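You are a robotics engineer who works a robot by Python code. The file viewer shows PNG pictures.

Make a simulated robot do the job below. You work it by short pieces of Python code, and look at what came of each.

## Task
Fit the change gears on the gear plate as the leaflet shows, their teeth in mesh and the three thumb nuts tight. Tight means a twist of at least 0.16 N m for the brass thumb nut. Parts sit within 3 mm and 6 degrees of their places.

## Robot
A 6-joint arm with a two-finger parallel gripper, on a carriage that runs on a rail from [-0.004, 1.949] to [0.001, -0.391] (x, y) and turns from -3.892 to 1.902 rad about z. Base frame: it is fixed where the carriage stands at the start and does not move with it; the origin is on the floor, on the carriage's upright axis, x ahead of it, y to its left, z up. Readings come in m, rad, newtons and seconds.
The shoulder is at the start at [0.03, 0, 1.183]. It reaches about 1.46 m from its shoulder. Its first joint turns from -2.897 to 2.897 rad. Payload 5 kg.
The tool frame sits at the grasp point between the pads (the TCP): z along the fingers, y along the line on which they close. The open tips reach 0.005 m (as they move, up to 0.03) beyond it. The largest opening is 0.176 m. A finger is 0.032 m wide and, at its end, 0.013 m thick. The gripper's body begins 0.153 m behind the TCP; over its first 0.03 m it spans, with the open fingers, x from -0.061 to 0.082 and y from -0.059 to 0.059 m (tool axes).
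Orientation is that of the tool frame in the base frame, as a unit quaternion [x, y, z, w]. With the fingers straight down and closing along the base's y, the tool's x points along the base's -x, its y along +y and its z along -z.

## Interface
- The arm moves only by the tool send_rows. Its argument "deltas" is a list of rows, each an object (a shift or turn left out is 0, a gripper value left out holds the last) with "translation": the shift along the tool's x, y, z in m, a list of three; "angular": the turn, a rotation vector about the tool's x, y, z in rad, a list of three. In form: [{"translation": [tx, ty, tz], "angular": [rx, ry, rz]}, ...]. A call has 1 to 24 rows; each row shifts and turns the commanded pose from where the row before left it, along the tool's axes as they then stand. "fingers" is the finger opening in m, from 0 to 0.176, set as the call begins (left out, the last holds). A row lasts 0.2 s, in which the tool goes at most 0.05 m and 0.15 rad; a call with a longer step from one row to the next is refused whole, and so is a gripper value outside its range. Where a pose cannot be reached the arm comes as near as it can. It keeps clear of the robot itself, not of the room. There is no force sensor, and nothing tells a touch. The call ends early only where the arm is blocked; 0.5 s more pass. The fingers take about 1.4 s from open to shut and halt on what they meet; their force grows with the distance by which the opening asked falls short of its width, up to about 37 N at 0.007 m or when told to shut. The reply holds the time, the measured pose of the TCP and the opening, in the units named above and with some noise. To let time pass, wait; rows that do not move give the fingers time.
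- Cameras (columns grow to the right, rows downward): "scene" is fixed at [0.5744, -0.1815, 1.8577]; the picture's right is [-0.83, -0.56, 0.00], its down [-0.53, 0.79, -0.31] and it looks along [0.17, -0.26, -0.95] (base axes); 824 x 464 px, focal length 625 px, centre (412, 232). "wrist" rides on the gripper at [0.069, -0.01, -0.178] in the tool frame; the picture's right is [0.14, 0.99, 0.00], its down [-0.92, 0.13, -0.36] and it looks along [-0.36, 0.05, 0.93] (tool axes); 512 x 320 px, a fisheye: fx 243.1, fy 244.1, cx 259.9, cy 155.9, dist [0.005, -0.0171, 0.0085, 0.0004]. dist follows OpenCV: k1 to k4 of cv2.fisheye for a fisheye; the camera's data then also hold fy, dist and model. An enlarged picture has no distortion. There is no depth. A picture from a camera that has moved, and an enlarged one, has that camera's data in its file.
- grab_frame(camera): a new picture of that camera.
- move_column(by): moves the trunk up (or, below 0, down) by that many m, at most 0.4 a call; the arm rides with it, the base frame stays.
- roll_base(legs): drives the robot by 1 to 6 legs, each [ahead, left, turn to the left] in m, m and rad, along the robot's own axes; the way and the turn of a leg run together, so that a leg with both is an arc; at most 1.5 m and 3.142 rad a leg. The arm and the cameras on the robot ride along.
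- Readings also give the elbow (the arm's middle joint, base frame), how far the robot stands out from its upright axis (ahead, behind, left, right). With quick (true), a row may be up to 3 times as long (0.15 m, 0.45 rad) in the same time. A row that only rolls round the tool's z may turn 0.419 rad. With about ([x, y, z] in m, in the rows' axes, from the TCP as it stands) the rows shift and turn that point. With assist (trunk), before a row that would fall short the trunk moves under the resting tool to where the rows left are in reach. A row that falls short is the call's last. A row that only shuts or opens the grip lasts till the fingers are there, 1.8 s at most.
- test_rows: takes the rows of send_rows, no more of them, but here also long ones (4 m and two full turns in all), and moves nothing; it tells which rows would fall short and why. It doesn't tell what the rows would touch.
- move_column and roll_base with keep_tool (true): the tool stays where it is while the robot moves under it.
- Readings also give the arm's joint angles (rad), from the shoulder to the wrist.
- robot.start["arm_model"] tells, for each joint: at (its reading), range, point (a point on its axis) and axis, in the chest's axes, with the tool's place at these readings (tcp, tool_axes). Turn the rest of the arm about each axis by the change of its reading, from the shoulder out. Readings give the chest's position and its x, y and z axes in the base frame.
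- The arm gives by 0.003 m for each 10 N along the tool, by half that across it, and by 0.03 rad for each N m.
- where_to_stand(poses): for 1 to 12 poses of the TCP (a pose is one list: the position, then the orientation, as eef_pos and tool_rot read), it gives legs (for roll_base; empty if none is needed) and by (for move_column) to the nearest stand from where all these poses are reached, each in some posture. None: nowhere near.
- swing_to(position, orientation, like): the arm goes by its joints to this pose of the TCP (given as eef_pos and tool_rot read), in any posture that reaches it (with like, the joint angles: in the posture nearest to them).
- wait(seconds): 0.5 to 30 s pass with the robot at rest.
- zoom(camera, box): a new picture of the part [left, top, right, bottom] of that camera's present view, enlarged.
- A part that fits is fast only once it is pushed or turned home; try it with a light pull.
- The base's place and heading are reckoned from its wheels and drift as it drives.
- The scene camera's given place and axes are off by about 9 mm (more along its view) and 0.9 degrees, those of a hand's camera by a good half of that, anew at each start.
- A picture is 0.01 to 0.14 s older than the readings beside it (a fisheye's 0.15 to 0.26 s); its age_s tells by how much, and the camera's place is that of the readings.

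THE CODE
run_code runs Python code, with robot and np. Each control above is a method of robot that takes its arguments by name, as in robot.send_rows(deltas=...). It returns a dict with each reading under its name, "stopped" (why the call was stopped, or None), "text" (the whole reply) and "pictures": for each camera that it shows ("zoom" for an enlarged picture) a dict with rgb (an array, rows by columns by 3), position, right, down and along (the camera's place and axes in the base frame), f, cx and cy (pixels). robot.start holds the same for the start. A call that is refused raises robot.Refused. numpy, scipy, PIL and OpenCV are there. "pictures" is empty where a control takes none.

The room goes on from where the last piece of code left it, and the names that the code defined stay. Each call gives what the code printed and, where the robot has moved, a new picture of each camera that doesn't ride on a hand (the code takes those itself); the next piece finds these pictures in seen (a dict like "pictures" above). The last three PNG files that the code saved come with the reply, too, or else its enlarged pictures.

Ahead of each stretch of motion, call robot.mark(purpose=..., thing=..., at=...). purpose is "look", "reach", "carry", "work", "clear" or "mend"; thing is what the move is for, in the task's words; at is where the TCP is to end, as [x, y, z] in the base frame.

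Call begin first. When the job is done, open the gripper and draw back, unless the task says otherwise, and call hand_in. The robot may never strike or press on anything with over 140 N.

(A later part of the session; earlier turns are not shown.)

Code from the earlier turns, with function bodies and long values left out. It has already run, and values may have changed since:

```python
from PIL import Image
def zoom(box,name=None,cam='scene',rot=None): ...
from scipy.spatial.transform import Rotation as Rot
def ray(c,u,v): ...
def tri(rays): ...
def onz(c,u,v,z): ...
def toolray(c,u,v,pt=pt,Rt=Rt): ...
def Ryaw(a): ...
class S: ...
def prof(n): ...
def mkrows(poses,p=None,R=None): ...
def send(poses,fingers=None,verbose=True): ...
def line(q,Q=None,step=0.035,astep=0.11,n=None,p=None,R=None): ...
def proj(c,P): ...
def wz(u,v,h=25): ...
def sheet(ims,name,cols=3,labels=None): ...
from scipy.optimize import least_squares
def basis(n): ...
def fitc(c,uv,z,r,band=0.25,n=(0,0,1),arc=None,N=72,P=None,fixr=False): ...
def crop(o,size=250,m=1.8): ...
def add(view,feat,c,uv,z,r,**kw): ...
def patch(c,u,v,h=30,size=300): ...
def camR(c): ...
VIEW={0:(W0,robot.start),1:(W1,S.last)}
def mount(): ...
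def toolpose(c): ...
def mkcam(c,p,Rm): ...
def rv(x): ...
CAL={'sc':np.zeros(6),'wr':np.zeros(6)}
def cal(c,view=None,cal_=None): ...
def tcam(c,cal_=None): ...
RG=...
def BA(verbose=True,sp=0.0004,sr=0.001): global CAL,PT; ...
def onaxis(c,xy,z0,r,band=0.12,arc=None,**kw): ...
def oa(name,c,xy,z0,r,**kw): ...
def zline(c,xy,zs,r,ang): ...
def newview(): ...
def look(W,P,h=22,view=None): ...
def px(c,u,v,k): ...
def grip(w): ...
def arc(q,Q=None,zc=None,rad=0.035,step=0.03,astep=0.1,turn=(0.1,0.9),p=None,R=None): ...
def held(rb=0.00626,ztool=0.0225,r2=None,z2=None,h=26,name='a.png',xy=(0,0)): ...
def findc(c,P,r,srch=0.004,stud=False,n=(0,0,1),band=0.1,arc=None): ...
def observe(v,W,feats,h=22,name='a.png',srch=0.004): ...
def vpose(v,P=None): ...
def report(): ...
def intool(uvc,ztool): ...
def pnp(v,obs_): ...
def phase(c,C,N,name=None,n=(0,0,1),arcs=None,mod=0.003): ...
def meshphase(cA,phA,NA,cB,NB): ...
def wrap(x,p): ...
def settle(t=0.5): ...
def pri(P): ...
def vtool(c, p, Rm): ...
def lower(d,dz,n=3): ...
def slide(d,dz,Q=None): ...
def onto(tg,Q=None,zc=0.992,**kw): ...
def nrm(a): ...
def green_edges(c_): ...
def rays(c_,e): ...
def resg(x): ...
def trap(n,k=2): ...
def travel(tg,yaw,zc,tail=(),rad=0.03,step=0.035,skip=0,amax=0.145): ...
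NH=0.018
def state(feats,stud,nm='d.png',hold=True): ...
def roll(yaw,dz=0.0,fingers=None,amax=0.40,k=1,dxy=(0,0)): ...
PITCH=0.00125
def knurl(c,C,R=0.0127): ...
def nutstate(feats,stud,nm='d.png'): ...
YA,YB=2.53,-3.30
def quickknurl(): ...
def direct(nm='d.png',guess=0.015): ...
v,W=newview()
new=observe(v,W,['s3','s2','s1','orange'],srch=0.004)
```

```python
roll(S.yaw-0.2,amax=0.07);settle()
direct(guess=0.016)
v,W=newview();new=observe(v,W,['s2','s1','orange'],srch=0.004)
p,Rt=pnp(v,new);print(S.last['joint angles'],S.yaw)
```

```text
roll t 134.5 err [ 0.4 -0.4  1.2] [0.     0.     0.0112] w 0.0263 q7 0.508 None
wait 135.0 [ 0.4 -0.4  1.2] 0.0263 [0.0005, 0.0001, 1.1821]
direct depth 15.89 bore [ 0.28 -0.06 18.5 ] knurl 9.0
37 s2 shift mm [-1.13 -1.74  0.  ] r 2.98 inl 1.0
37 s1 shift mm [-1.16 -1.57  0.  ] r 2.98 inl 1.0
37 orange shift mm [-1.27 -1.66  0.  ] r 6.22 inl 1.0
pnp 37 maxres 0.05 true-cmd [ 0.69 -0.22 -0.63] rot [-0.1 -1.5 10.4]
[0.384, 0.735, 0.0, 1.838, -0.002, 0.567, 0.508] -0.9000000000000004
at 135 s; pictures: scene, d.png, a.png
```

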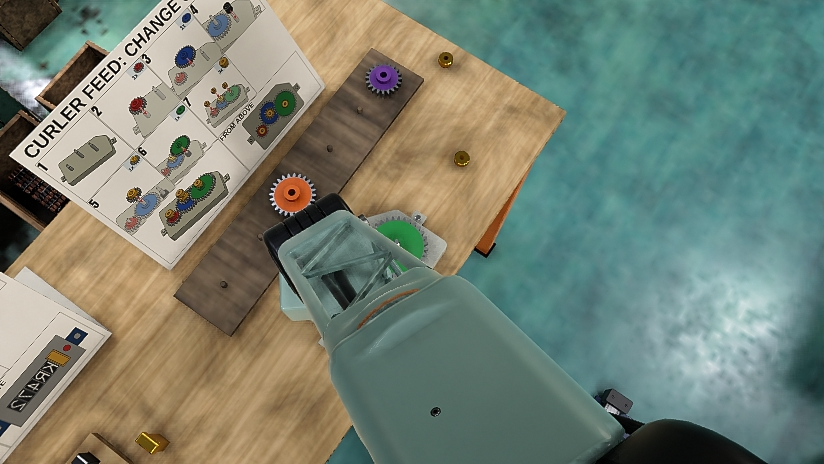

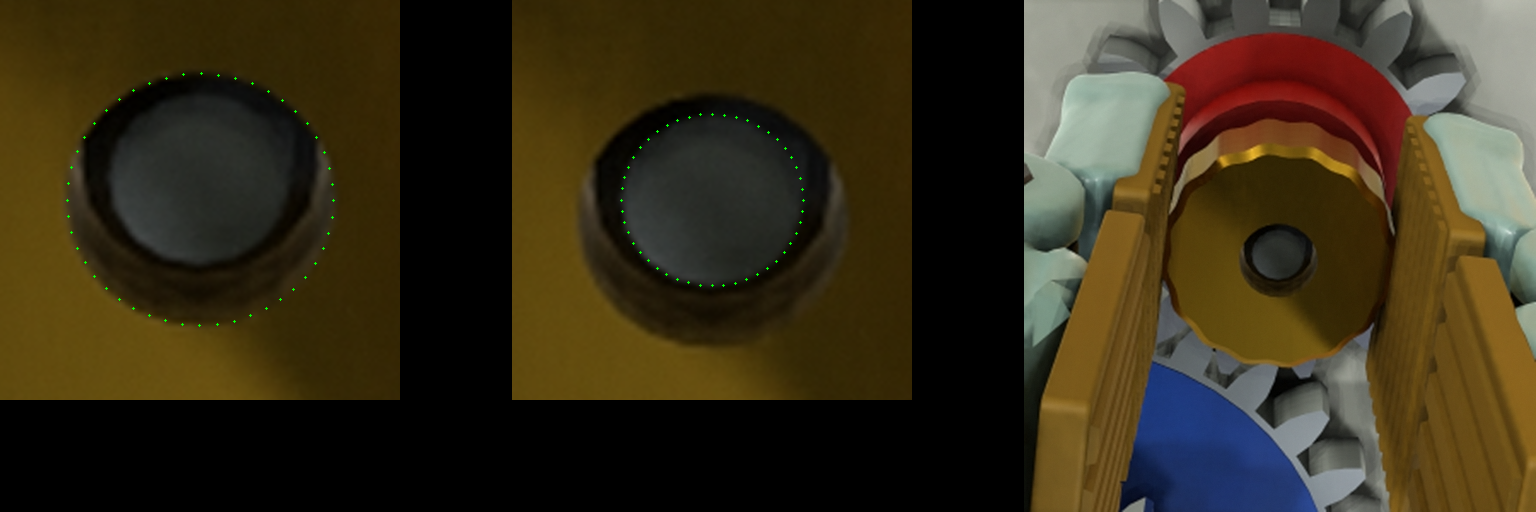

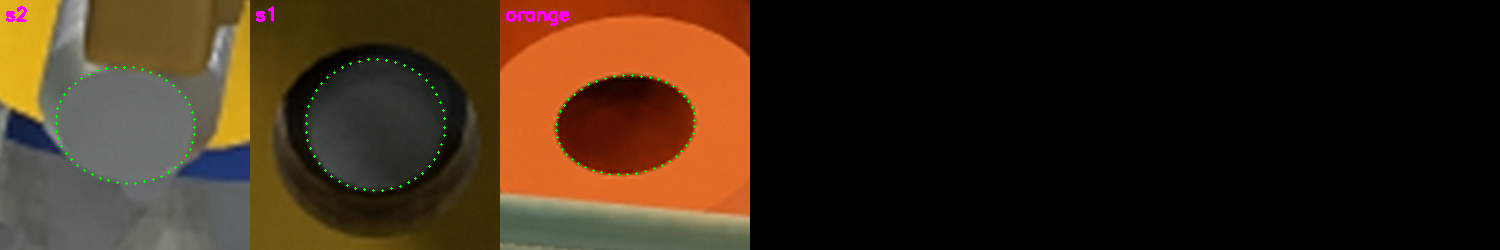

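```python
robot.mark(purpose='clear',thing='first thumb nut',at=[float(S.p[0]),float(S.p[1]),0.98])
r=grip(0.042);print((Rot.from_quat(r['tool_rot'])*S.R.inv()).as_rotvec(),r['joint angles'])
v,W=newview();new=observe(v,W,['s2','s1','orange'],srch=0.004)
p,Rt=pnp(v,new);direct(guess=0.016)
```

```text
grip 135.7 0.0425 [ 0.4 -0.4  1.2] None
[-0.0018  0.0009  0.004 ] [0.384, 0.735, 0.0, 1.838, -0.002, 0.567, 0.517]
38 s2 shift mm [-1.13 -1.02  0.  ] r 2.98 inl 1.0
38 s1 shift mm [-1.12 -0.85  0.  ] r 2.98 inl 1.0
38 orange shift mm [-1.24 -1.18  0.  ] r 6.24 inl 1.0
pnp 38 maxres 0.06 true-cmd [ 0.69 -0.26 -0.64] rot [-0.3 -1.4  4. ]
direct depth 15.89 bore [ 0.28 -0.03 18.5 ] knurl 8.75
at 136 s; pictures: scene, a.png, d.png
```

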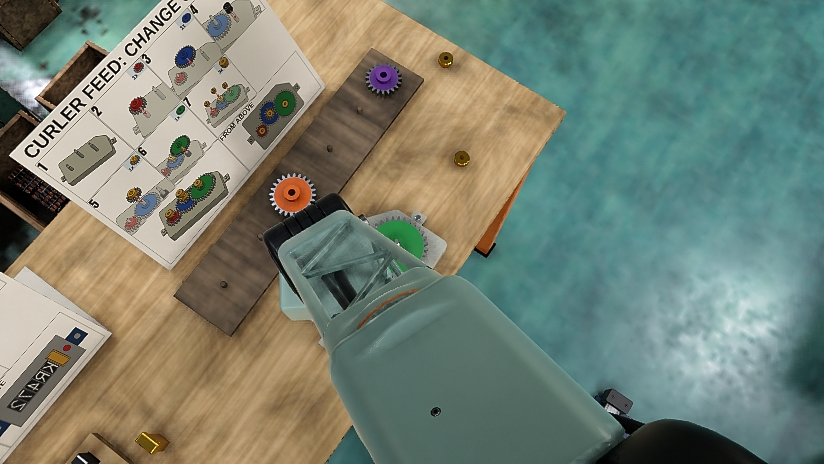

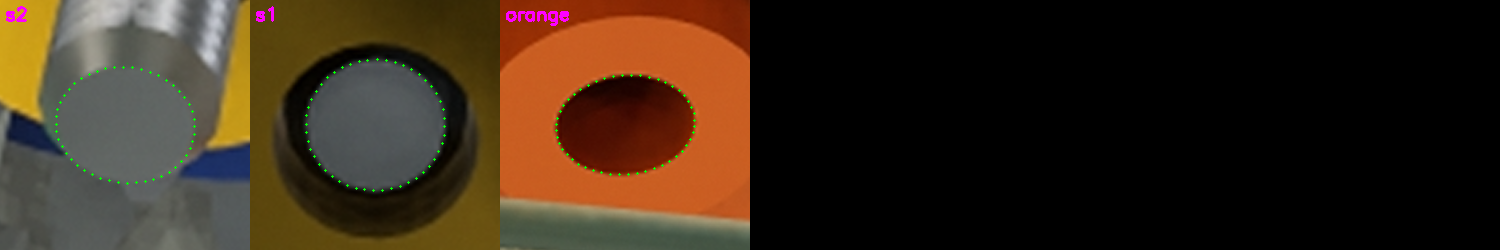

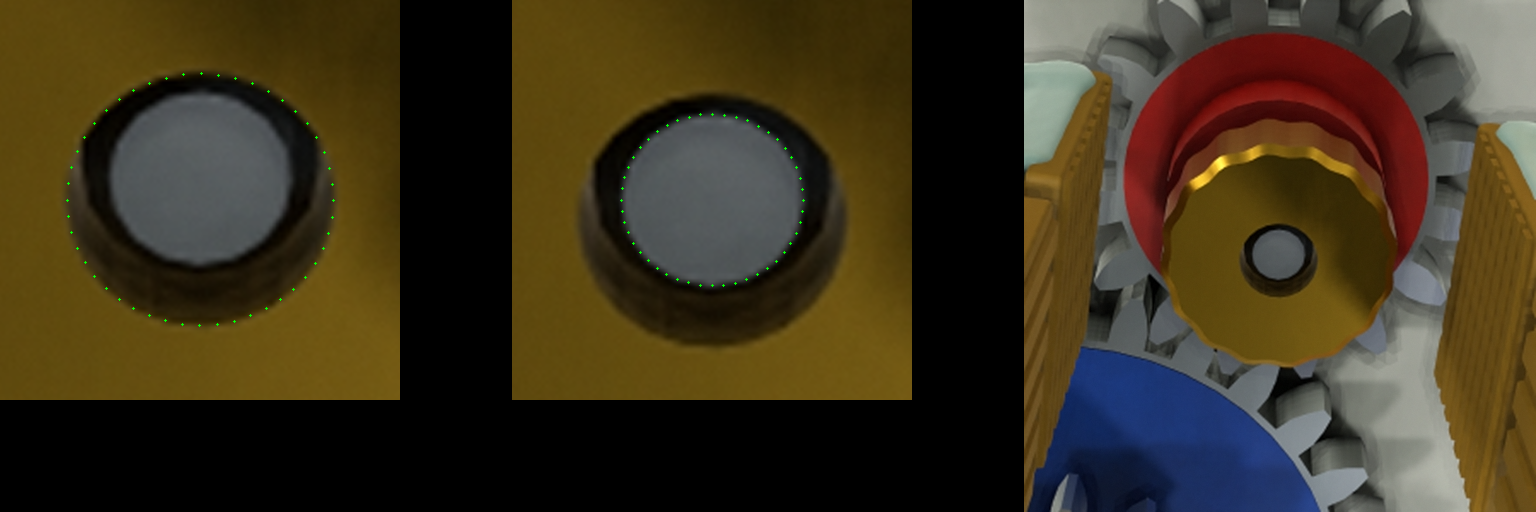

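```python
OFF=np.array([.0006,-.0003,-.0008])
PT['n1']=PT['s1']+[0,0,NH-0.0159];RG['n1']='rn';RG['n2']='rn';RG['n3']='rn'
def pnp(v,obs_):
    Rr=Rot.from_quat(VIEW[v][1]['tool_rot']).as_matrix()
    def res(x):
        P=dict(CAL);P[('v',v)]=x;out=[]
        for o in obs_: out+=list((proj(cal(o['c'],v,P),PT[o['feat']])[0]-o['uv'])/0.5)
        p,Rt=vpose(v,P)
        return np.r_[out,(p-S.p-OFF)/0.0006,Rot.from_matrix(Rt@Rr.T).as_rotvec()/0.0015]
    f=least_squares(res,np.zeros(6),x_scale=1e-3,loss='cauchy',f_scale=3);CAL[('v',v)]=f.x
    p,Rt=vpose(v);print('pnp',v,'res',np.round(np.linalg.norm(f.fun[:-6].reshape(-1,2),axis=1)*.5,1),'true-cmd',np.round((p-S.p)*1e3,2),'rot',np.round(Rot.from_matrix(Rt@S.R.as_matrix().T).as_rotvec()*1e3,1));return p,Rt
def fix(feats,name='a.png'):
    v,W=newview();pnp(v,[]);new=observe(v,W,feats,srch=0.002,name=name);p,Rt=pnp(v,new);return v,W,new,p,Rt
tg=PT['nutA']+[0,0,0.019]-OFF
path=travel(tg,0.9,0.985,skip=1,rad=0.025)
robot.mark(purpose='reach',thing='second thumb nut',at=list(map(float,tg)))
r=send(path);S.yaw=0.9;settle()
v,W,new,p,Rt=fix(['nutA','nutC','purple','orange'])
zt=(Rt.T@(PT['nutA']-p))[2];print('in tool',Rt.T@(PT['nutA']-p)*1e3)
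Image.fromarray(W['rgb']).resize((1024,640),Image.BICUBIC).save('b.png')
zoom([320,205,430,340],'c.png');
```

```text
21 rows; max step 0.034 0.095 every row is in reach
t 140.4 cmd [ 0.7428 -0.6168  0.8844] err mm [0.5 0.6 0. ] rot [-0.0017  0.0036  0.0023] w 0.0425 stopped None
wait 140.9 [0.6 0.6 0.1] 0.0425 [0.0005, 0.0001, 1.1821]
pnp 39 res [] true-cmd [ 0.6 -0.3 -0.8] rot [-1.7  3.6 -0.4]
39 nutA shift mm [-1.13 -0.42  0.  ] r 4.35 inl 1.0
39 nutC shift mm [-1.78 -0.1   0.  ] r 4.34 inl 1.0
39 purple shift mm [-1.9  -0.54  0.  ] r 6.2 inl 1.0
orange out of view
pnp 39 res [0.  0.1 0.1] true-cmd [ 1.62 -0.04 -0.24] rot [-2.3  3.2  0.7]
in tool [ 0.766   0.62   19.5598]
at 141 s; pictures: scene, a.png, b.png, c.png
```

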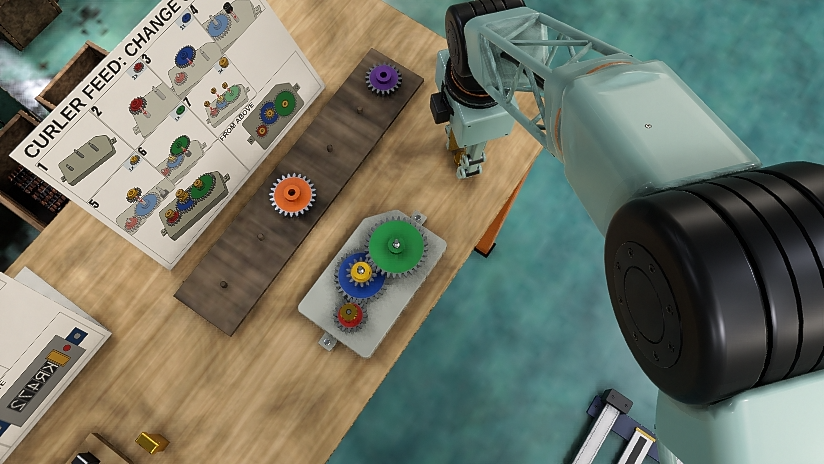

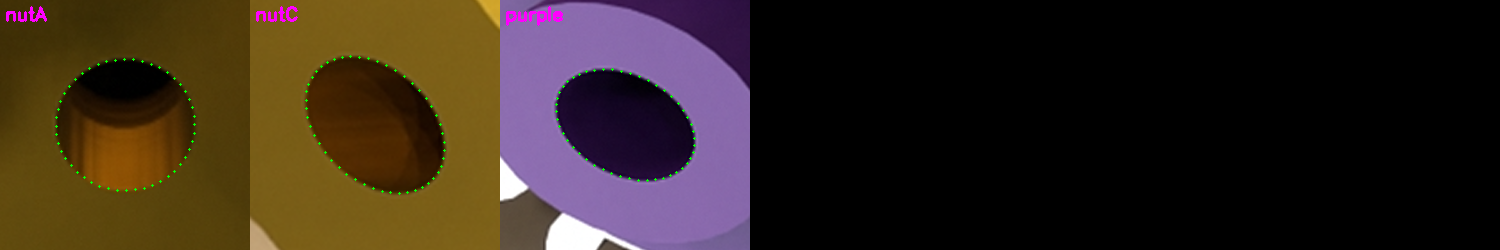

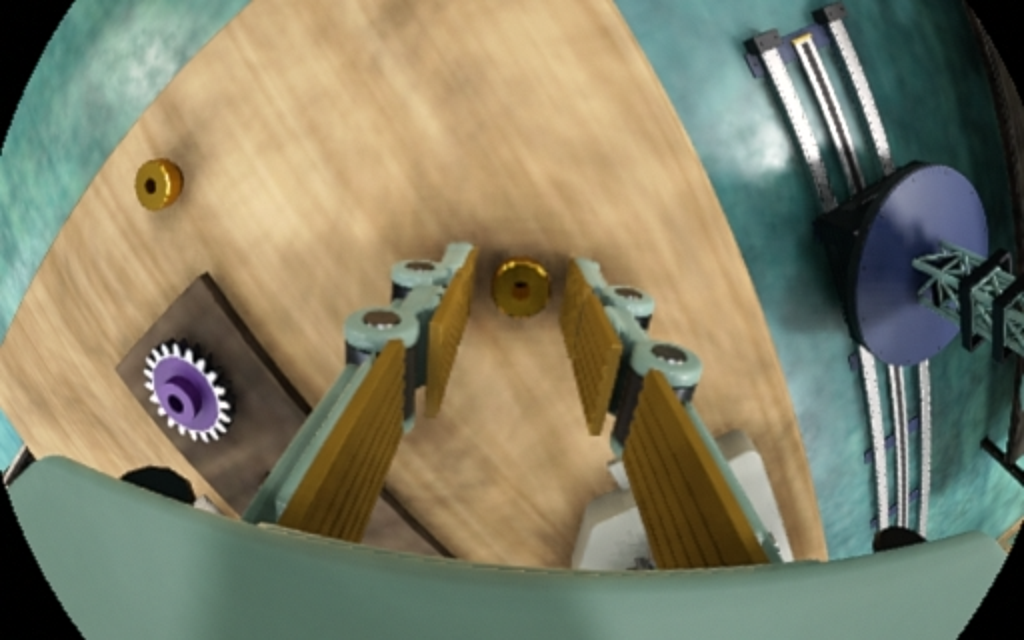

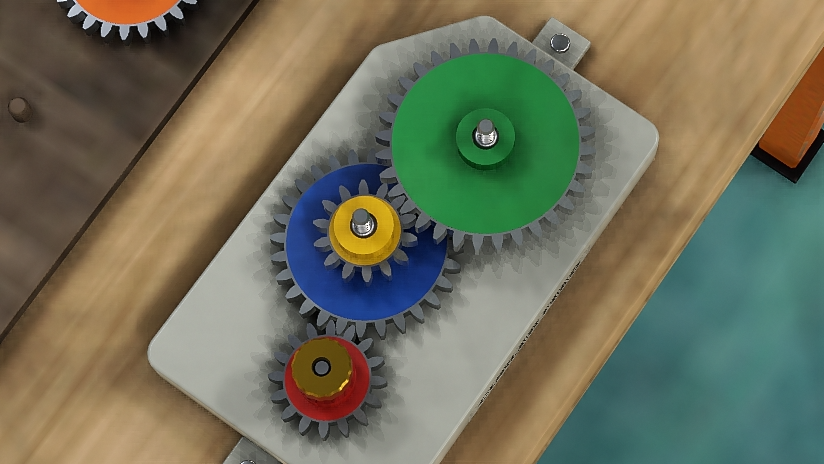

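```python
grip(0.016)
c,L=held(rb=.00436,ztool=zt,name='d.png');HB=L[0]['C'].copy()
OFF=np.array([.0008,-.0003,-.0006])
Y0=2.47
tg=PT['s2']+[0,0,0.004+NH]-Ryaw(Y0).apply(HB)-OFF
path=travel(tg,Y0,0.99,skip=1,rad=0.02)
robot.mark(purpose='carry',thing='second thumb nut',at=[float(tg[0]),float(tg[1]),0.954])
r=send(path);S.yaw=Y0;settle()
v,W,new,p,Rt=fix(['s3','n1','orange','purple'])
Image.fromarray(W['rgb']).resize((1024,640),Image.BICUBIC).save('b.png')
c,L=held(rb=.00436,ztool=zt,name='d.png');HB=L[0]['C'].copy()
B=p+Rt@(HB+[0,0,NH]);print('bottom',B,'off',(PT['s2']-B)*1e3)
```

```text
grip 141.6 0.0265 [0.6 0.6 0. ] None
bore [ 0.76 -0.05 19.56] r 4.36 by radius [ 0.79 -0.06 19.47] 0.9027777777777778
17 rows; max step 0.034 0.105 every row is in reach
t 145.4 cmd [ 0.757  -0.3467  0.9696] err mm [-0.5  0.9  1. ] rot [0.0013 0.0038 0.0009] w 0.0265 stopped None
wait 145.9 [-0.3  0.9  0.9] 0.0265 [0.0005, 0.0001, 1.1821]
pnp 40 res [] true-cmd [ 0.8 -0.3 -0.6] rot [1.3 3.8 0.9]
40 s3 shift mm [ 0.76 -0.35  0.  ] r 2.98 inl 1.0
40 n1 shift mm [-1.8  -1.97  0.  ] r 4.26 inl 1.0
orange out of view
purple out of view
pnp 40 res [0.2 0.3] true-cmd [2.38 0.01 2.22] rot [  1.6   3.5 -18.7]
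bore [ 0.77 -0.03 19.56] r 4.38 by radius [ 1.01 -0.07 18.86] 0.9305555555555556
bottom [ 0.7599 -0.3471  0.9343] off [-1.4415 -0.3405 -6.8203]
at 146 s; pictures: scene, a.png, b.png, d.png
```

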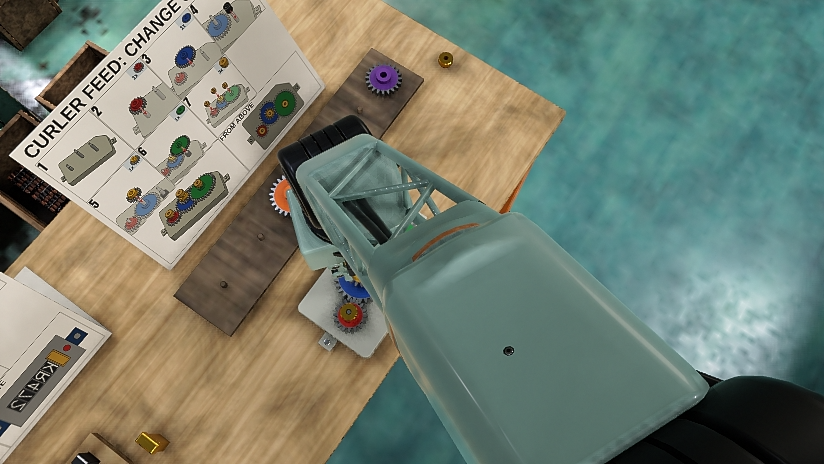

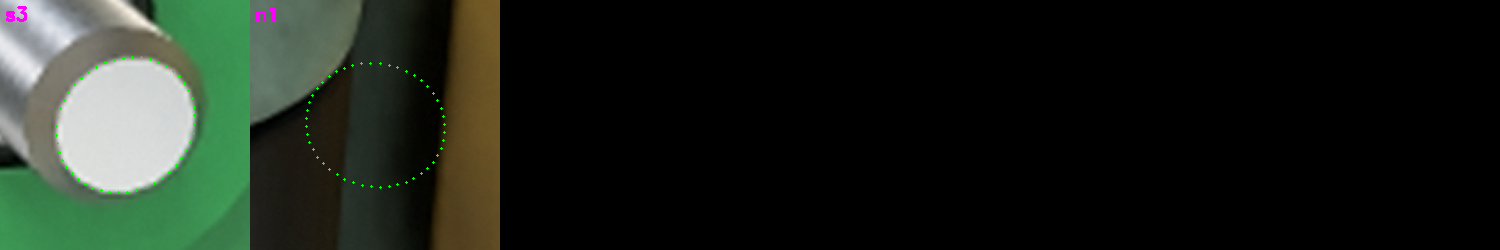

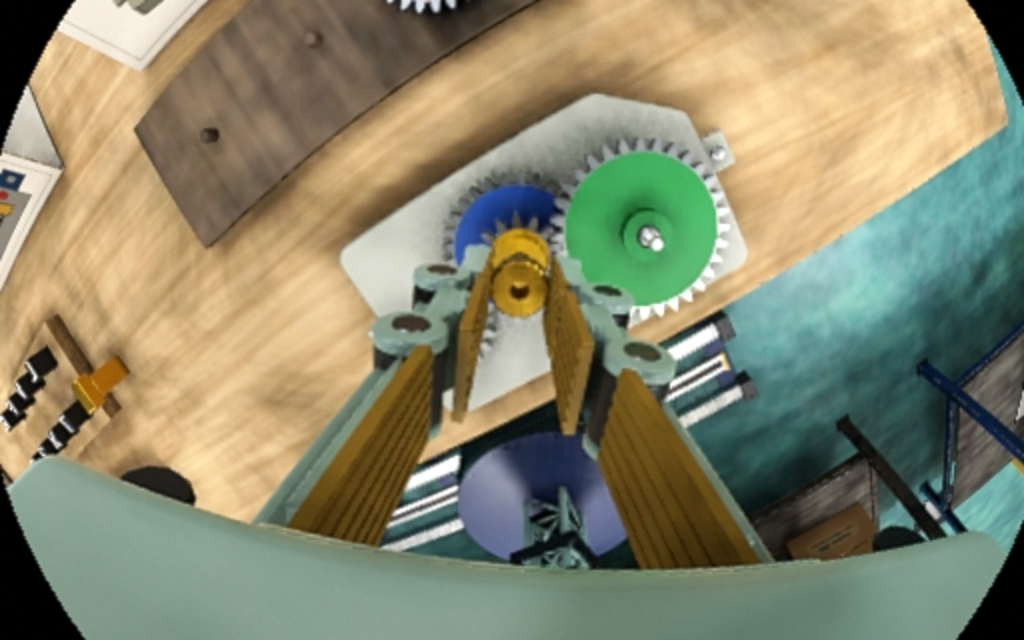

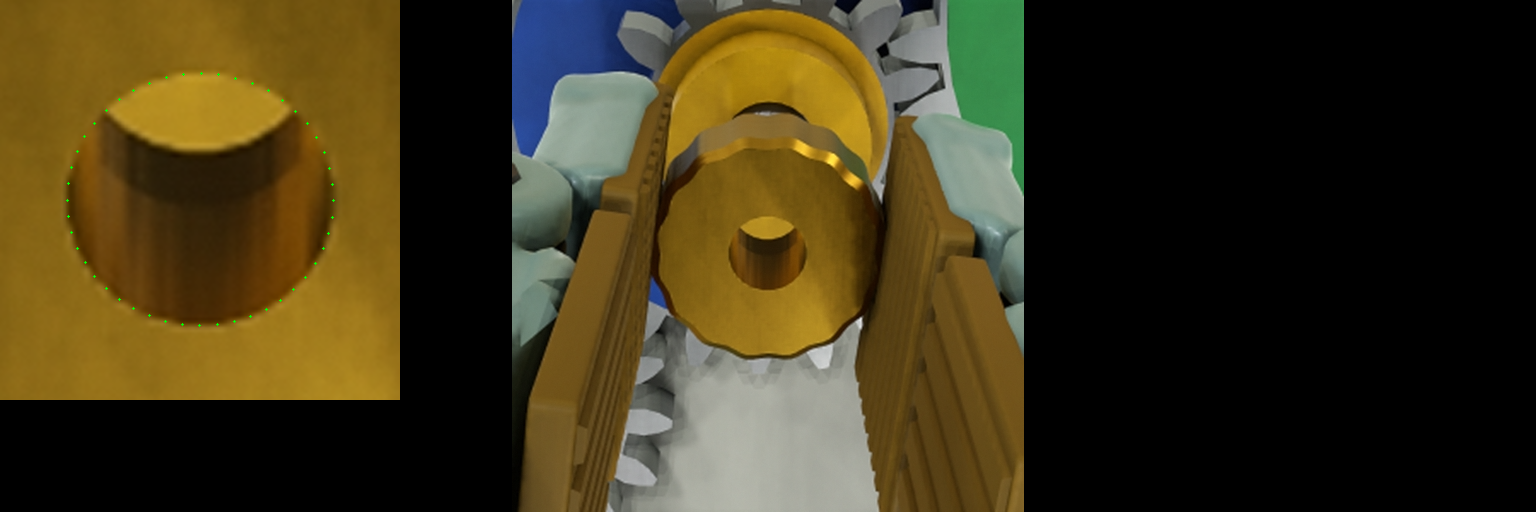

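```python
p,Rt=pnp(v,[o for o in new if o['feat']=='s3'])
B=p+Rt@(HB+[0,0,NH]);print('bottom',B,'off',(PT['s2']-B)*1e3)
ang=np.degrees(np.arctan2(Rt[1,0],Rt[0,0]))
c2=wz(260,120,34);cw=cal(c2,v)
o1=fitc(cw,None,None,.0164,P=np.r_[PT['s2'][:2],.9004],band=.06,arc=[(ang-70,ang+80)],fixr=True);print('yellow disc - s2',(o1['C']-PT['s2'])*1e3,o1['inl'])
o2=fitc(cw,None,None,.0372,P=np.r_[PT['s2'][:2],.8804],band=.03,arc=[(ang-85,ang+30)],fixr=True);print('blue disc - s2',(o2['C']-PT['s2'])*1e3,o2['inl'])
c3=wz(322,116,50);o3=fitc(cal(c3,v),None,None,.0431,P=np.r_[PT['s3'][:2],.9004],band=.03);print('green disc - s3',(o3['C']-PT['s3'])*1e3,o3['r'],o3['inl'])
sheet([crop(o,400,1.3) for o in(o1,o2,o3)],'a.png')
```

```text
pnp 40 res [0.1] true-cmd [ 0.14  0.07 -0.43] rot [1.3 4.  0.6]
bottom [ 0.7576 -0.3471  0.9316] off [ 0.8106 -0.3925 -4.1672]
yellow disc - s2 [ -0.4737  -0.1095 -27.0366] 0.9666666666666667
blue disc - s2 [ -0.1317   0.3022 -47.0366] 0.6521739130434783
green disc - s3 [  0.1423   0.2538 -27.0366] 0.04322432699915343 0.8888888888888888
at 146 s; pictures: a.png
```

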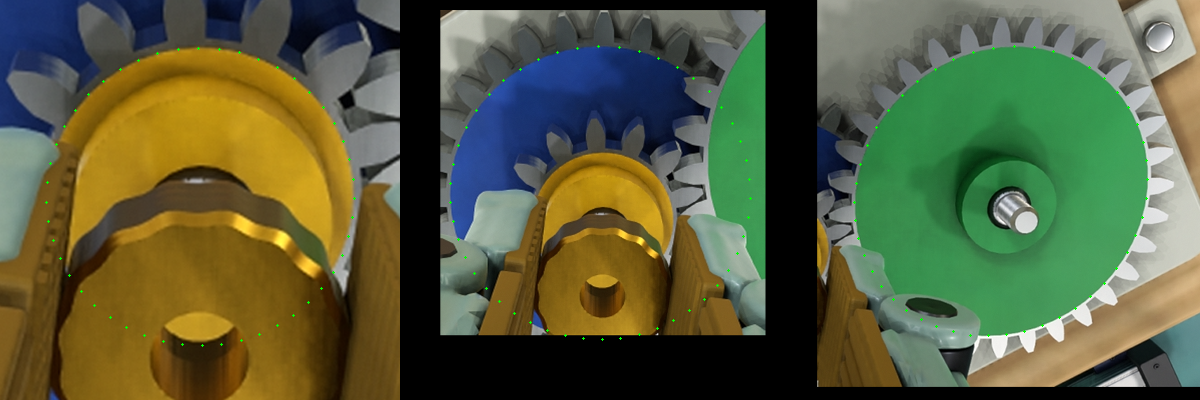

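```python
q0=S.p+[.0003,-.00015,0]
r=send([(q0+[0,0,z],S.R) for z in(-.001,-.003,-.005,-.0075,-.0105,-.0135,-.0152,-.0159)]);settle()
v,W,new,p,Rt=fix(['s3'])
c,L=held(rb=.00436,ztool=zt,name='d.png');hb=L[0]['C'].copy()
B=p+Rt@(hb+[0,0,NH]);print('bottom',B,'off',(PT['s2']-B)*1e3)
```

```text
t 147.5 cmd [ 0.7573 -0.3469  0.9537] err mm [0.1 0.5 2.2] rot [ 0.0013  0.0038 -0.001 ] w 0.0265 stopped None
wait 148.0 [0.1 0.5 2.2] 0.0265 [0.0004, 0.0001, 1.1821]
pnp 41 res [] true-cmd [ 0.8 -0.3 -0.6] rot [ 1.3  3.8 -1. ]
41 s3 shift mm [ 0.62 -0.02  0.  ] r 2.98 inl 1.0
pnp 41 res [0.] true-cmd [ 0.28 -0.26 -0.41] rot [ 1.2  3.9 -1.2]
bore [ 0.9  -0.02 19.56] r 4.35 by radius [ 0.8  -0.01 19.87] 1.0
bottom [ 0.7582 -0.3476  0.9157] off [ 0.2693  0.1738 11.7151]
at 148 s; pictures: scene, a.png, d.png
```

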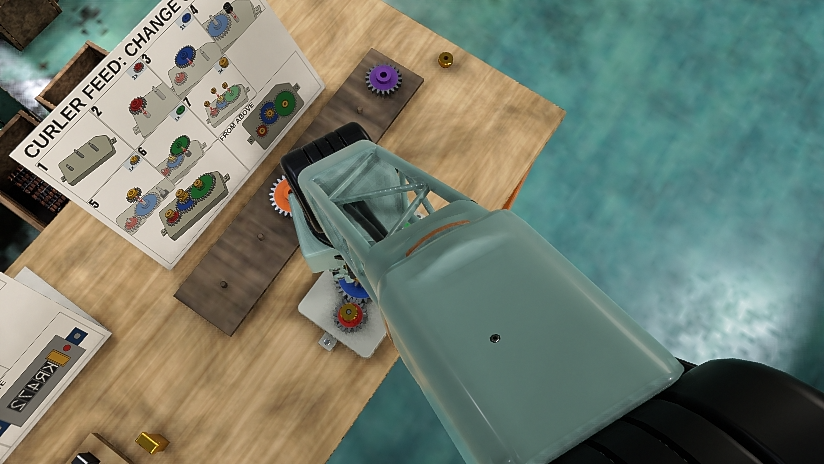

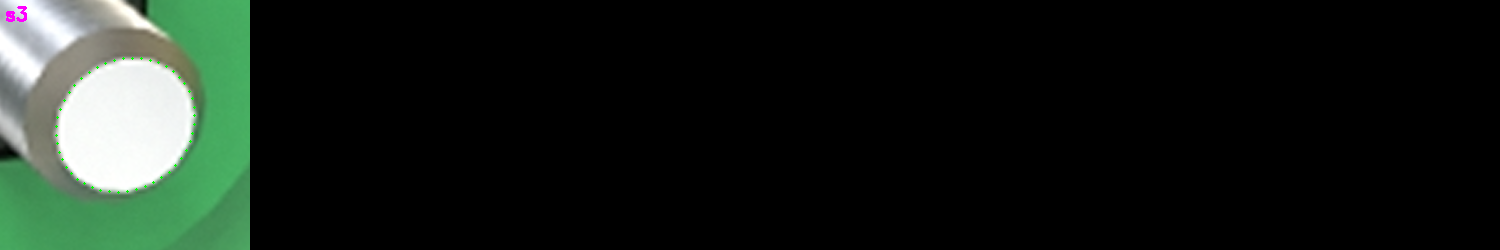

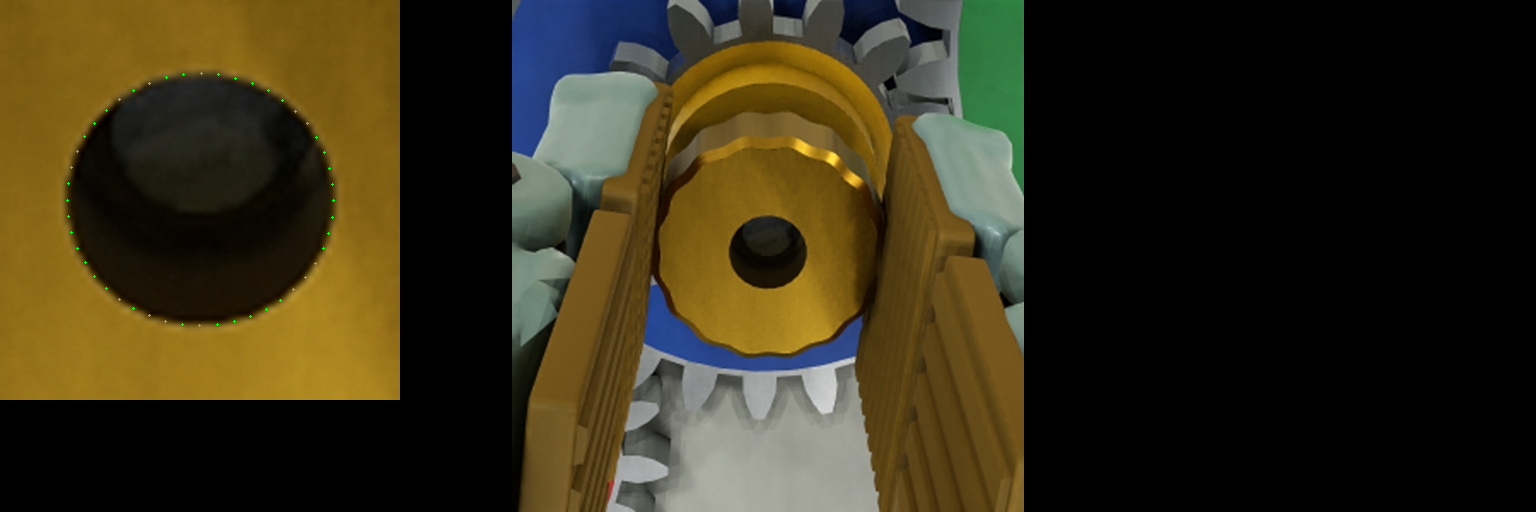

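```python
def direct(nm='d.png',guess=0.015):
    c=wz(260,146,22);t=tcam(c);o=findc(t,np.array([0,0,.019]),.00436,srch=0.0018,band=.1)
    P=o['C']+[0,0,NH-guess];s=findc(t,P,.00298,srch=0.0007,stud=True,band=.08,arc=[(70,290)] if guess<0.0135 else None)
    oo,dd=ray(t,*s['uv']);tt=(o['C'][:2]-oo[:2])@dd[:2]/(dd[:2]@dd[:2]);X=oo+tt*dd
    k=knurl(t,o['C']);dep=NH-(X[2]-o['C'][2]);print('direct depth',round(dep*1e3,2),'bore',np.round(o['C']*1e3,2),'knurl',k)
    sheet([crop(o,400,1.5),crop(s,400,2.2),c],nm,cols=3);return dep,k
def roll_about(yaw,a,dz,amax=0.40):
    dy=yaw-S.yaw;n=int(np.ceil(abs(dy)/amax))+1;g=np.diff(np.r_[0,trap(n,1)])
    rows=[{'translation':[0,0,float(-dz*s)],'angular':[0,0,float(-dy*s)]} for s in g]
    r=robot.send_rows(deltas=rows,about=[float(x) for x in a])
    Q=Ryaw(yaw);S.p=S.p+S.R.apply(a)-Q.apply(a)+[0,0,dz];S.R=Q;S.yaw=yaw;S.last=r
    print('roll t',r['time'],'err',np.round((r['eef_pos']-S.p)*1e3,1),(Rot.from_quat(r['tool_rot'])*S.R.inv()).as_rotvec(),'w',r['width'],'q7',r['joint angles'][6],r['stopped']);return r
direct('c.png',guess=0.0108)
YA,YB=2.47,-3.36
robot.mark(purpose='work',thing='second thumb nut',at=list(map(float,S.p)))
roll_about(YB,np.array([.0008,0,0]),-0.001);settle()
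direct(guess=0.012)
v,W,new,p,Rt=fix(['s3','n1'])
```

```text
direct depth 10.65 bore [ 1.1  -0.06 19.  ] knurl 3.0
roll t 152.3 err [-0.9  0.2  2.6] [0.0022 0.0018 0.002 ] w 0.0265 q7 2.911 None
wait 152.8 [-0.9  0.3  2.6] 0.0265 [0.0005, 0.0001, 1.1821]
direct depth 11.97 bore [ 1.14 -0.09 19.  ] knurl 3.0
pnp 42 res [] true-cmd [ 0.8 -0.3 -0.6] rot [ 2.  -0.2 -0. ]
42 s3 shift mm [0.75 0.16 0.  ] r 2.98 inl 1.0
42 n1 shift mm [2.1  1.51 0.  ] r 4.44 inl 1.0
pnp 42 res [0.2 0.3] true-cmd [-1.55 -0.95 -2.79] rot [2.3 0.1 9.4]
at 153 s; pictures: scene, c.png, d.png, a.png
```

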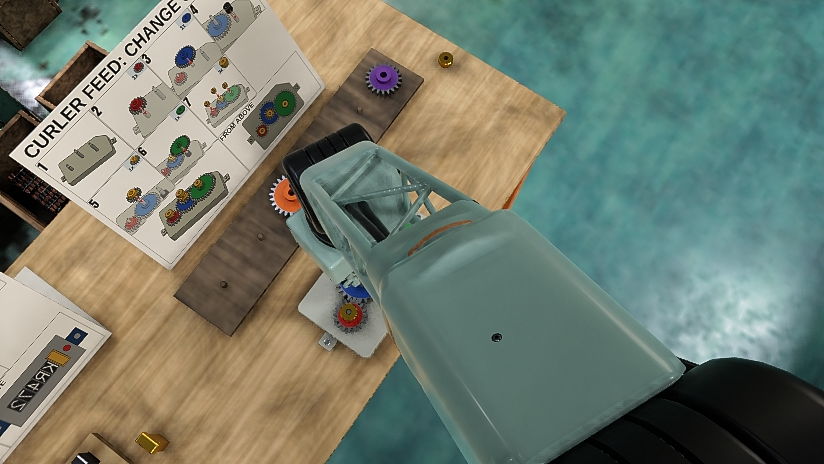

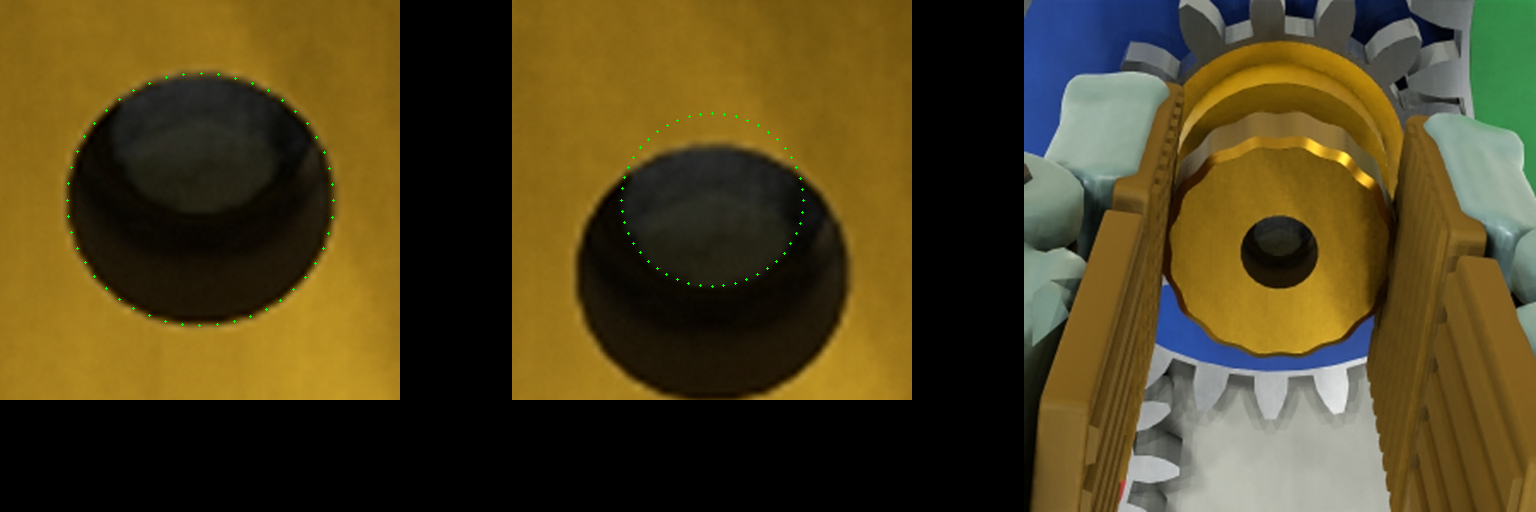

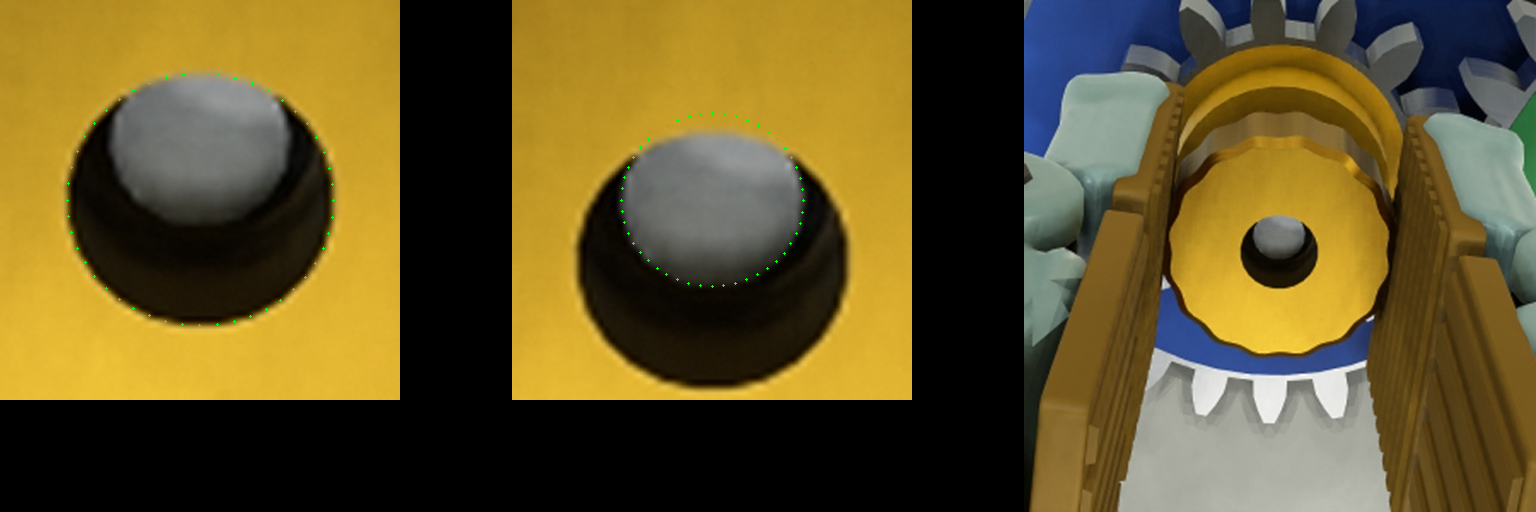

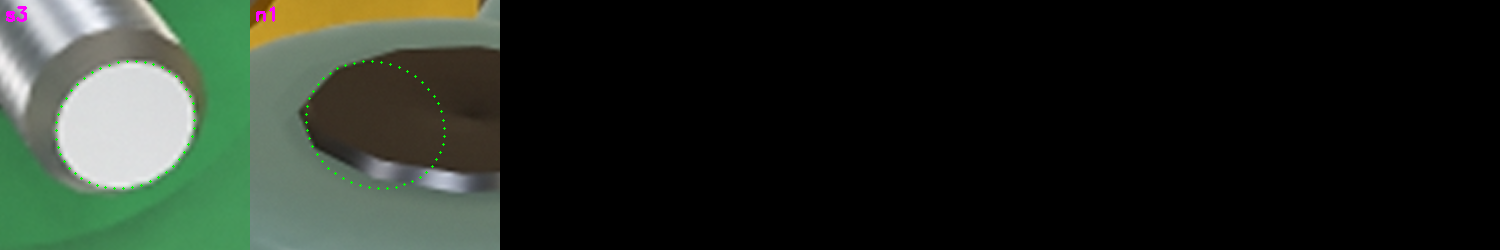

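```python
def strokes(stud,n,dep):
    for i in range(n):
        grip(0.037)
        dxy=PT[stud][:2]-[.0006,-.0003]-S.p[:2] if i==0 else (0,0)
        roll(YA,dz=0.0003 if i==0 else 0.0,dxy=tuple(dxy))
        grip(0.0225)
        r=roll(YB,dz=-PITCH*(YA-YB)/(2*np.pi))
        dep+=PITCH*(YA-YB)/(2*np.pi)
        d,k=direct(guess=dep)
        if r['stopped'] or abs(d-dep)>0.0005: print('unexpected',d,dep);break
    return dep
dep=strokes('s2',3,0.0119)
```

```text
grip 153.6 0.0374 [-1.8 -0.7 -0.7] None
roll t 158.1 err [-2.6 -1.  -1.3] [0.0025 0.0012 0.0079] w 0.0374 q7 -2.925 None
grip 158.9 0.0264 [-2.2 -0.4 -1.4] None
roll t 163.2 err [-1.4 -0.7 -0.3] [-0.002   0.0002  0.002 ] w 0.0264 q7 2.916 None
direct depth 13.11 bore [ 0.41  0.03 19.  ] knurl 0.25
grip 164.0 0.0369 [-1.5 -0.8 -0.4] None
roll t 168.4 err [-1.6 -0.9 -0.6] [-0.0038  0.0013  0.0053] w 0.0369 q7 -2.916 None
grip 168.9 0.026 [-1.3 -0.4 -0.5] None
roll t 173.2 err [-1.5 -0.  -1.6] [0.    0.    0.002] w 0.0256 q7 2.913 None
direct depth 14.38 bore [-0.19  0.05 19.  ] knurl 2.25
grip 173.7 0.0371 [-1.6 -0.  -1.7] None
roll t 178.0 err [-1.9  0.2 -1.9] [-0.0038  0.0013  0.0079] w 0.0371 q7 -2.918 None
grip 179.0 0.0257 [-1.9  0.5 -1.8] None
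roll t 183.6 err [-1.1 -1.1 -0.3] [ 0.0011 -0.0082  0.002 ] w 0.0257 q7 2.904 None
direct depth 14.56 bore [-0.15 -0.01 19.  ] knurl 18.25
unexpected 0.014558261011453431 0.015379524943346563
at 184 s; pictures: scene, d.png
```

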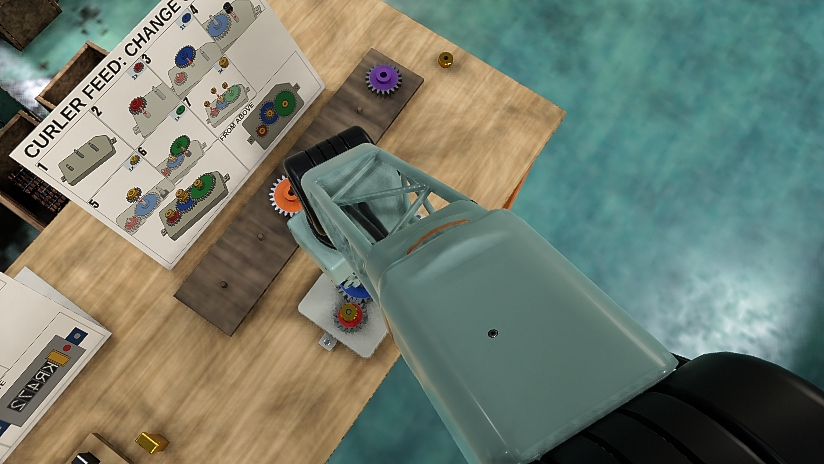

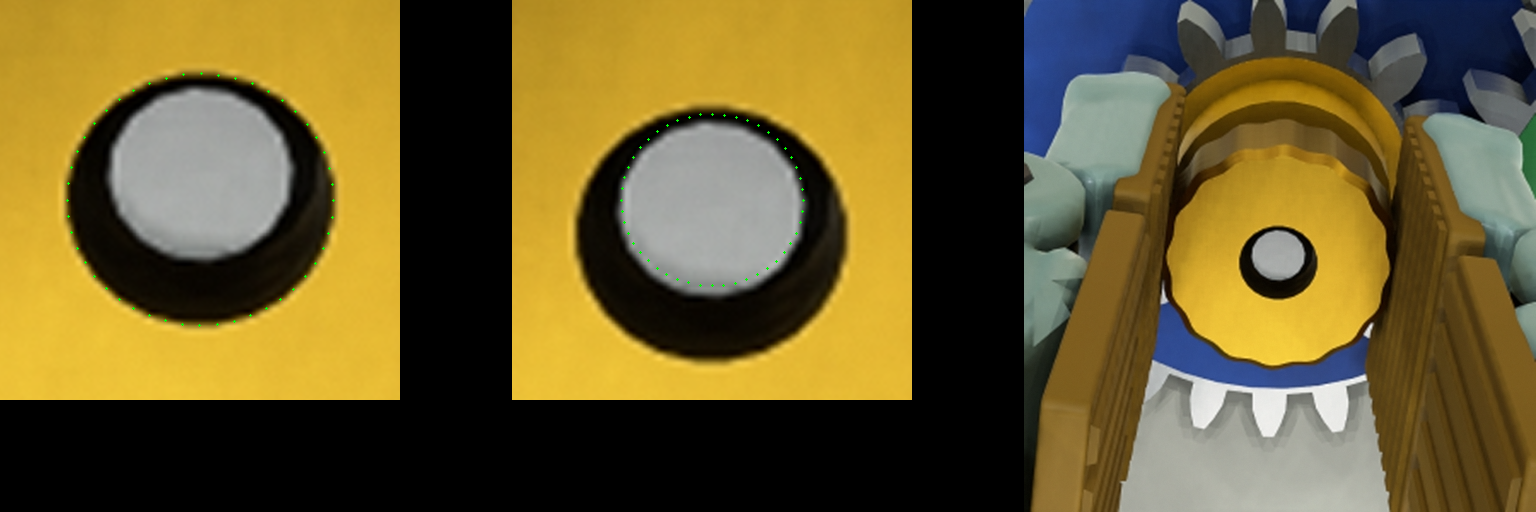

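```python
def direct(nm='d.png',guess=0.015):
    c=wz(260,146,22);t=tcam(c);o=findc(t,np.array([0,0,.019]),.00436,srch=0.0018,band=.1)
    arc_=[(70,290)] if guess<0.0135 else None
    P=o['C']+[0,0,NH-guess];s=fitc(t,None,None,.00298,P=P,band=.22,arc=arc_,fixr=True);s=fitc(t,None,None,.00298,P=s['C'],band=.15,arc=arc_,fixr=True)
    oo,dd=ray(t,*s['uv']);tt=(o['C'][:2]-oo[:2])@dd[:2]/(dd[:2]@dd[:2]);X=oo+tt*dd
    k=knurl(t,o['C']);dep=NH-(X[2]-o['C'][2]);print('direct depth',round(dep*1e3,2),'bore',np.round(o['C']*1e3,2),'knurl',k,'inl',round(s['inl'],2))
    sheet([crop(o,400,1.5),crop(s,400,2.2),c],nm,cols=3);return dep,k
d,k=direct('c.png',guess=0.0154)
assert 0.0151<d<0.0158
grip(0.037)
roll(YB+3.3)
grip(0.016);c0=quickknurl()
roll(S.yaw-2.75,dz=-0.0005,amax=0.3);settle()
direct(guess=0.0159)
```

```text
direct depth 15.48 bore [-0.15 -0.01 19.  ] knurl 18.25 inl 1.0
grip 184.3 0.0374 [-0.9 -1.1 -0.4] None
roll t 187.0 err [-0.9 -1.4 -0.1] [0.    0.    0.008] w 0.0374 q7 -0.394 None
grip 187.8 0.0259 [-1.  -1.2 -0.2] None
knurl 4.75 [-1.03  0.01 18.7 ]
roll t 190.4 err [-0.8 -1.3 -0.1] [-0.0036 -0.0026  0.0059] w 0.0262 q7 2.36 None
wait 190.9 [-0.7 -1.3 -0.2] 0.0262 [0.0005, 0.0001, 1.1821]
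direct depth 15.89 bore [-0.13  0.07 19.  ] knurl 16.0 inl 0.99
at 191 s; pictures: scene, c.png, d.png
```

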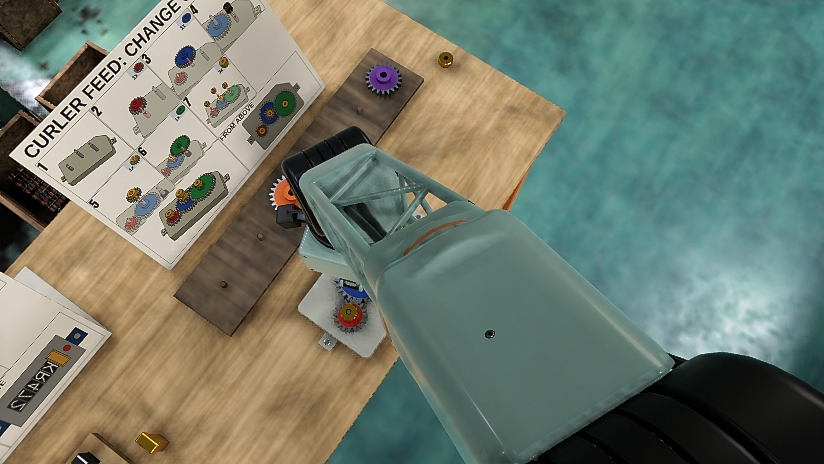

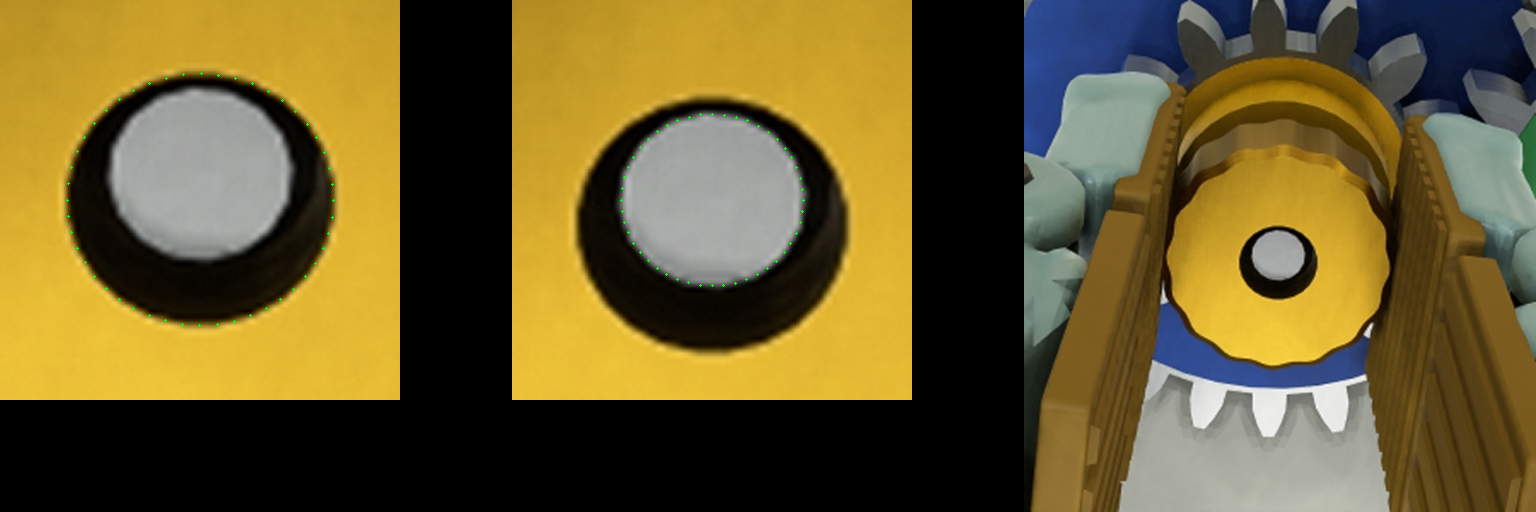

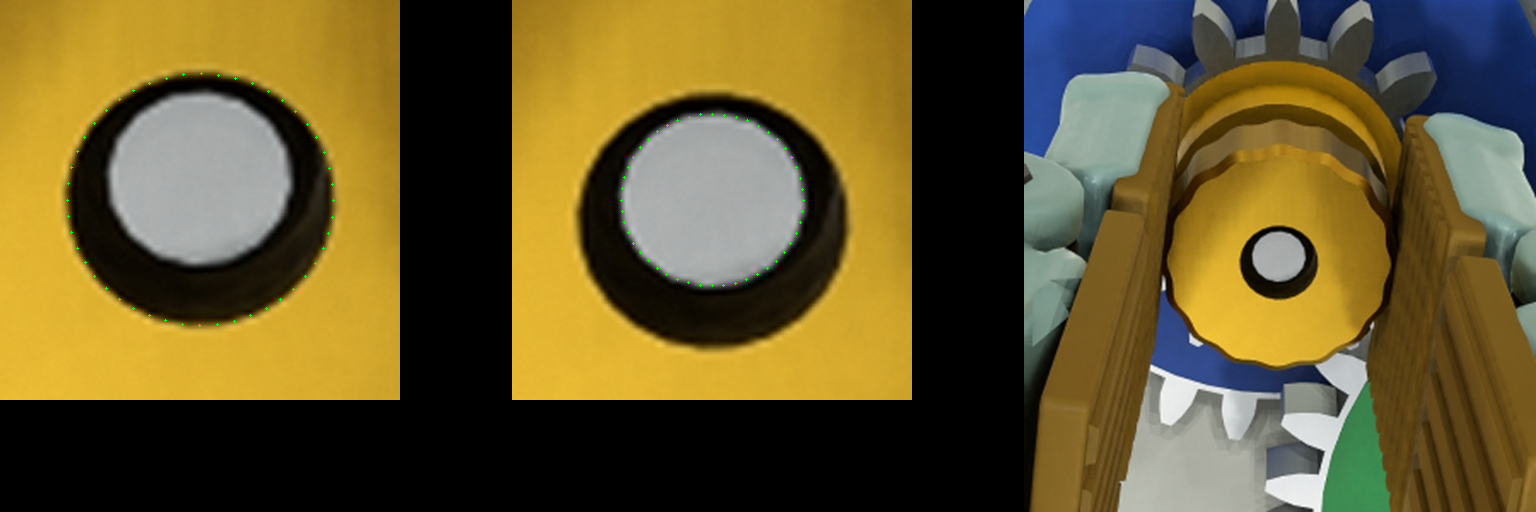

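```python
roll(S.yaw-0.5,amax=0.12);settle()
d,k=direct(guess=0.0159);print('knurl if the nut stood',(16.0-np.degrees(.5))%22.5)
v,W,new,p,Rt=fix(['s3','s2'])
robot.mark(purpose='clear',thing='second thumb nut',at=[float(S.p[0]),float(S.p[1]),0.99])
print(S.last['joint angles'])
```

```text
roll t 192.4 err [-0.6 -1.2 -0.1] [0.0003 0.004  0.0123] w 0.0262 q7 2.854 None
wait 192.9 [-0.6 -1.2 -0.1] 0.0262 [0.0005, 0.0001, 1.1821]
direct depth 15.85 bore [-0.16  0.04 19.  ] knurl 10.25 inl 1.0
knurl if the nut stood 9.852110243458839
pnp 43 res [] true-cmd [ 0.8 -0.3 -0.6] rot [ 0.3  4.  12.3]
43 s3 shift mm [-0.07 -0.38  0.  ] r 2.98 inl 1.0
43 s2 shift mm [ 0.01 -0.    0.  ] r 2.98 inl 1.0
pnp 43 res [0.2 0.2] true-cmd [ 0.45 -0.28 -1.56] rot [ 0.6  3.9 11.7]
[0.445, 0.759, 0.0, 1.714, -0.002, 0.672, 2.855]
at 193 s; pictures: scene, d.png, a.png
```

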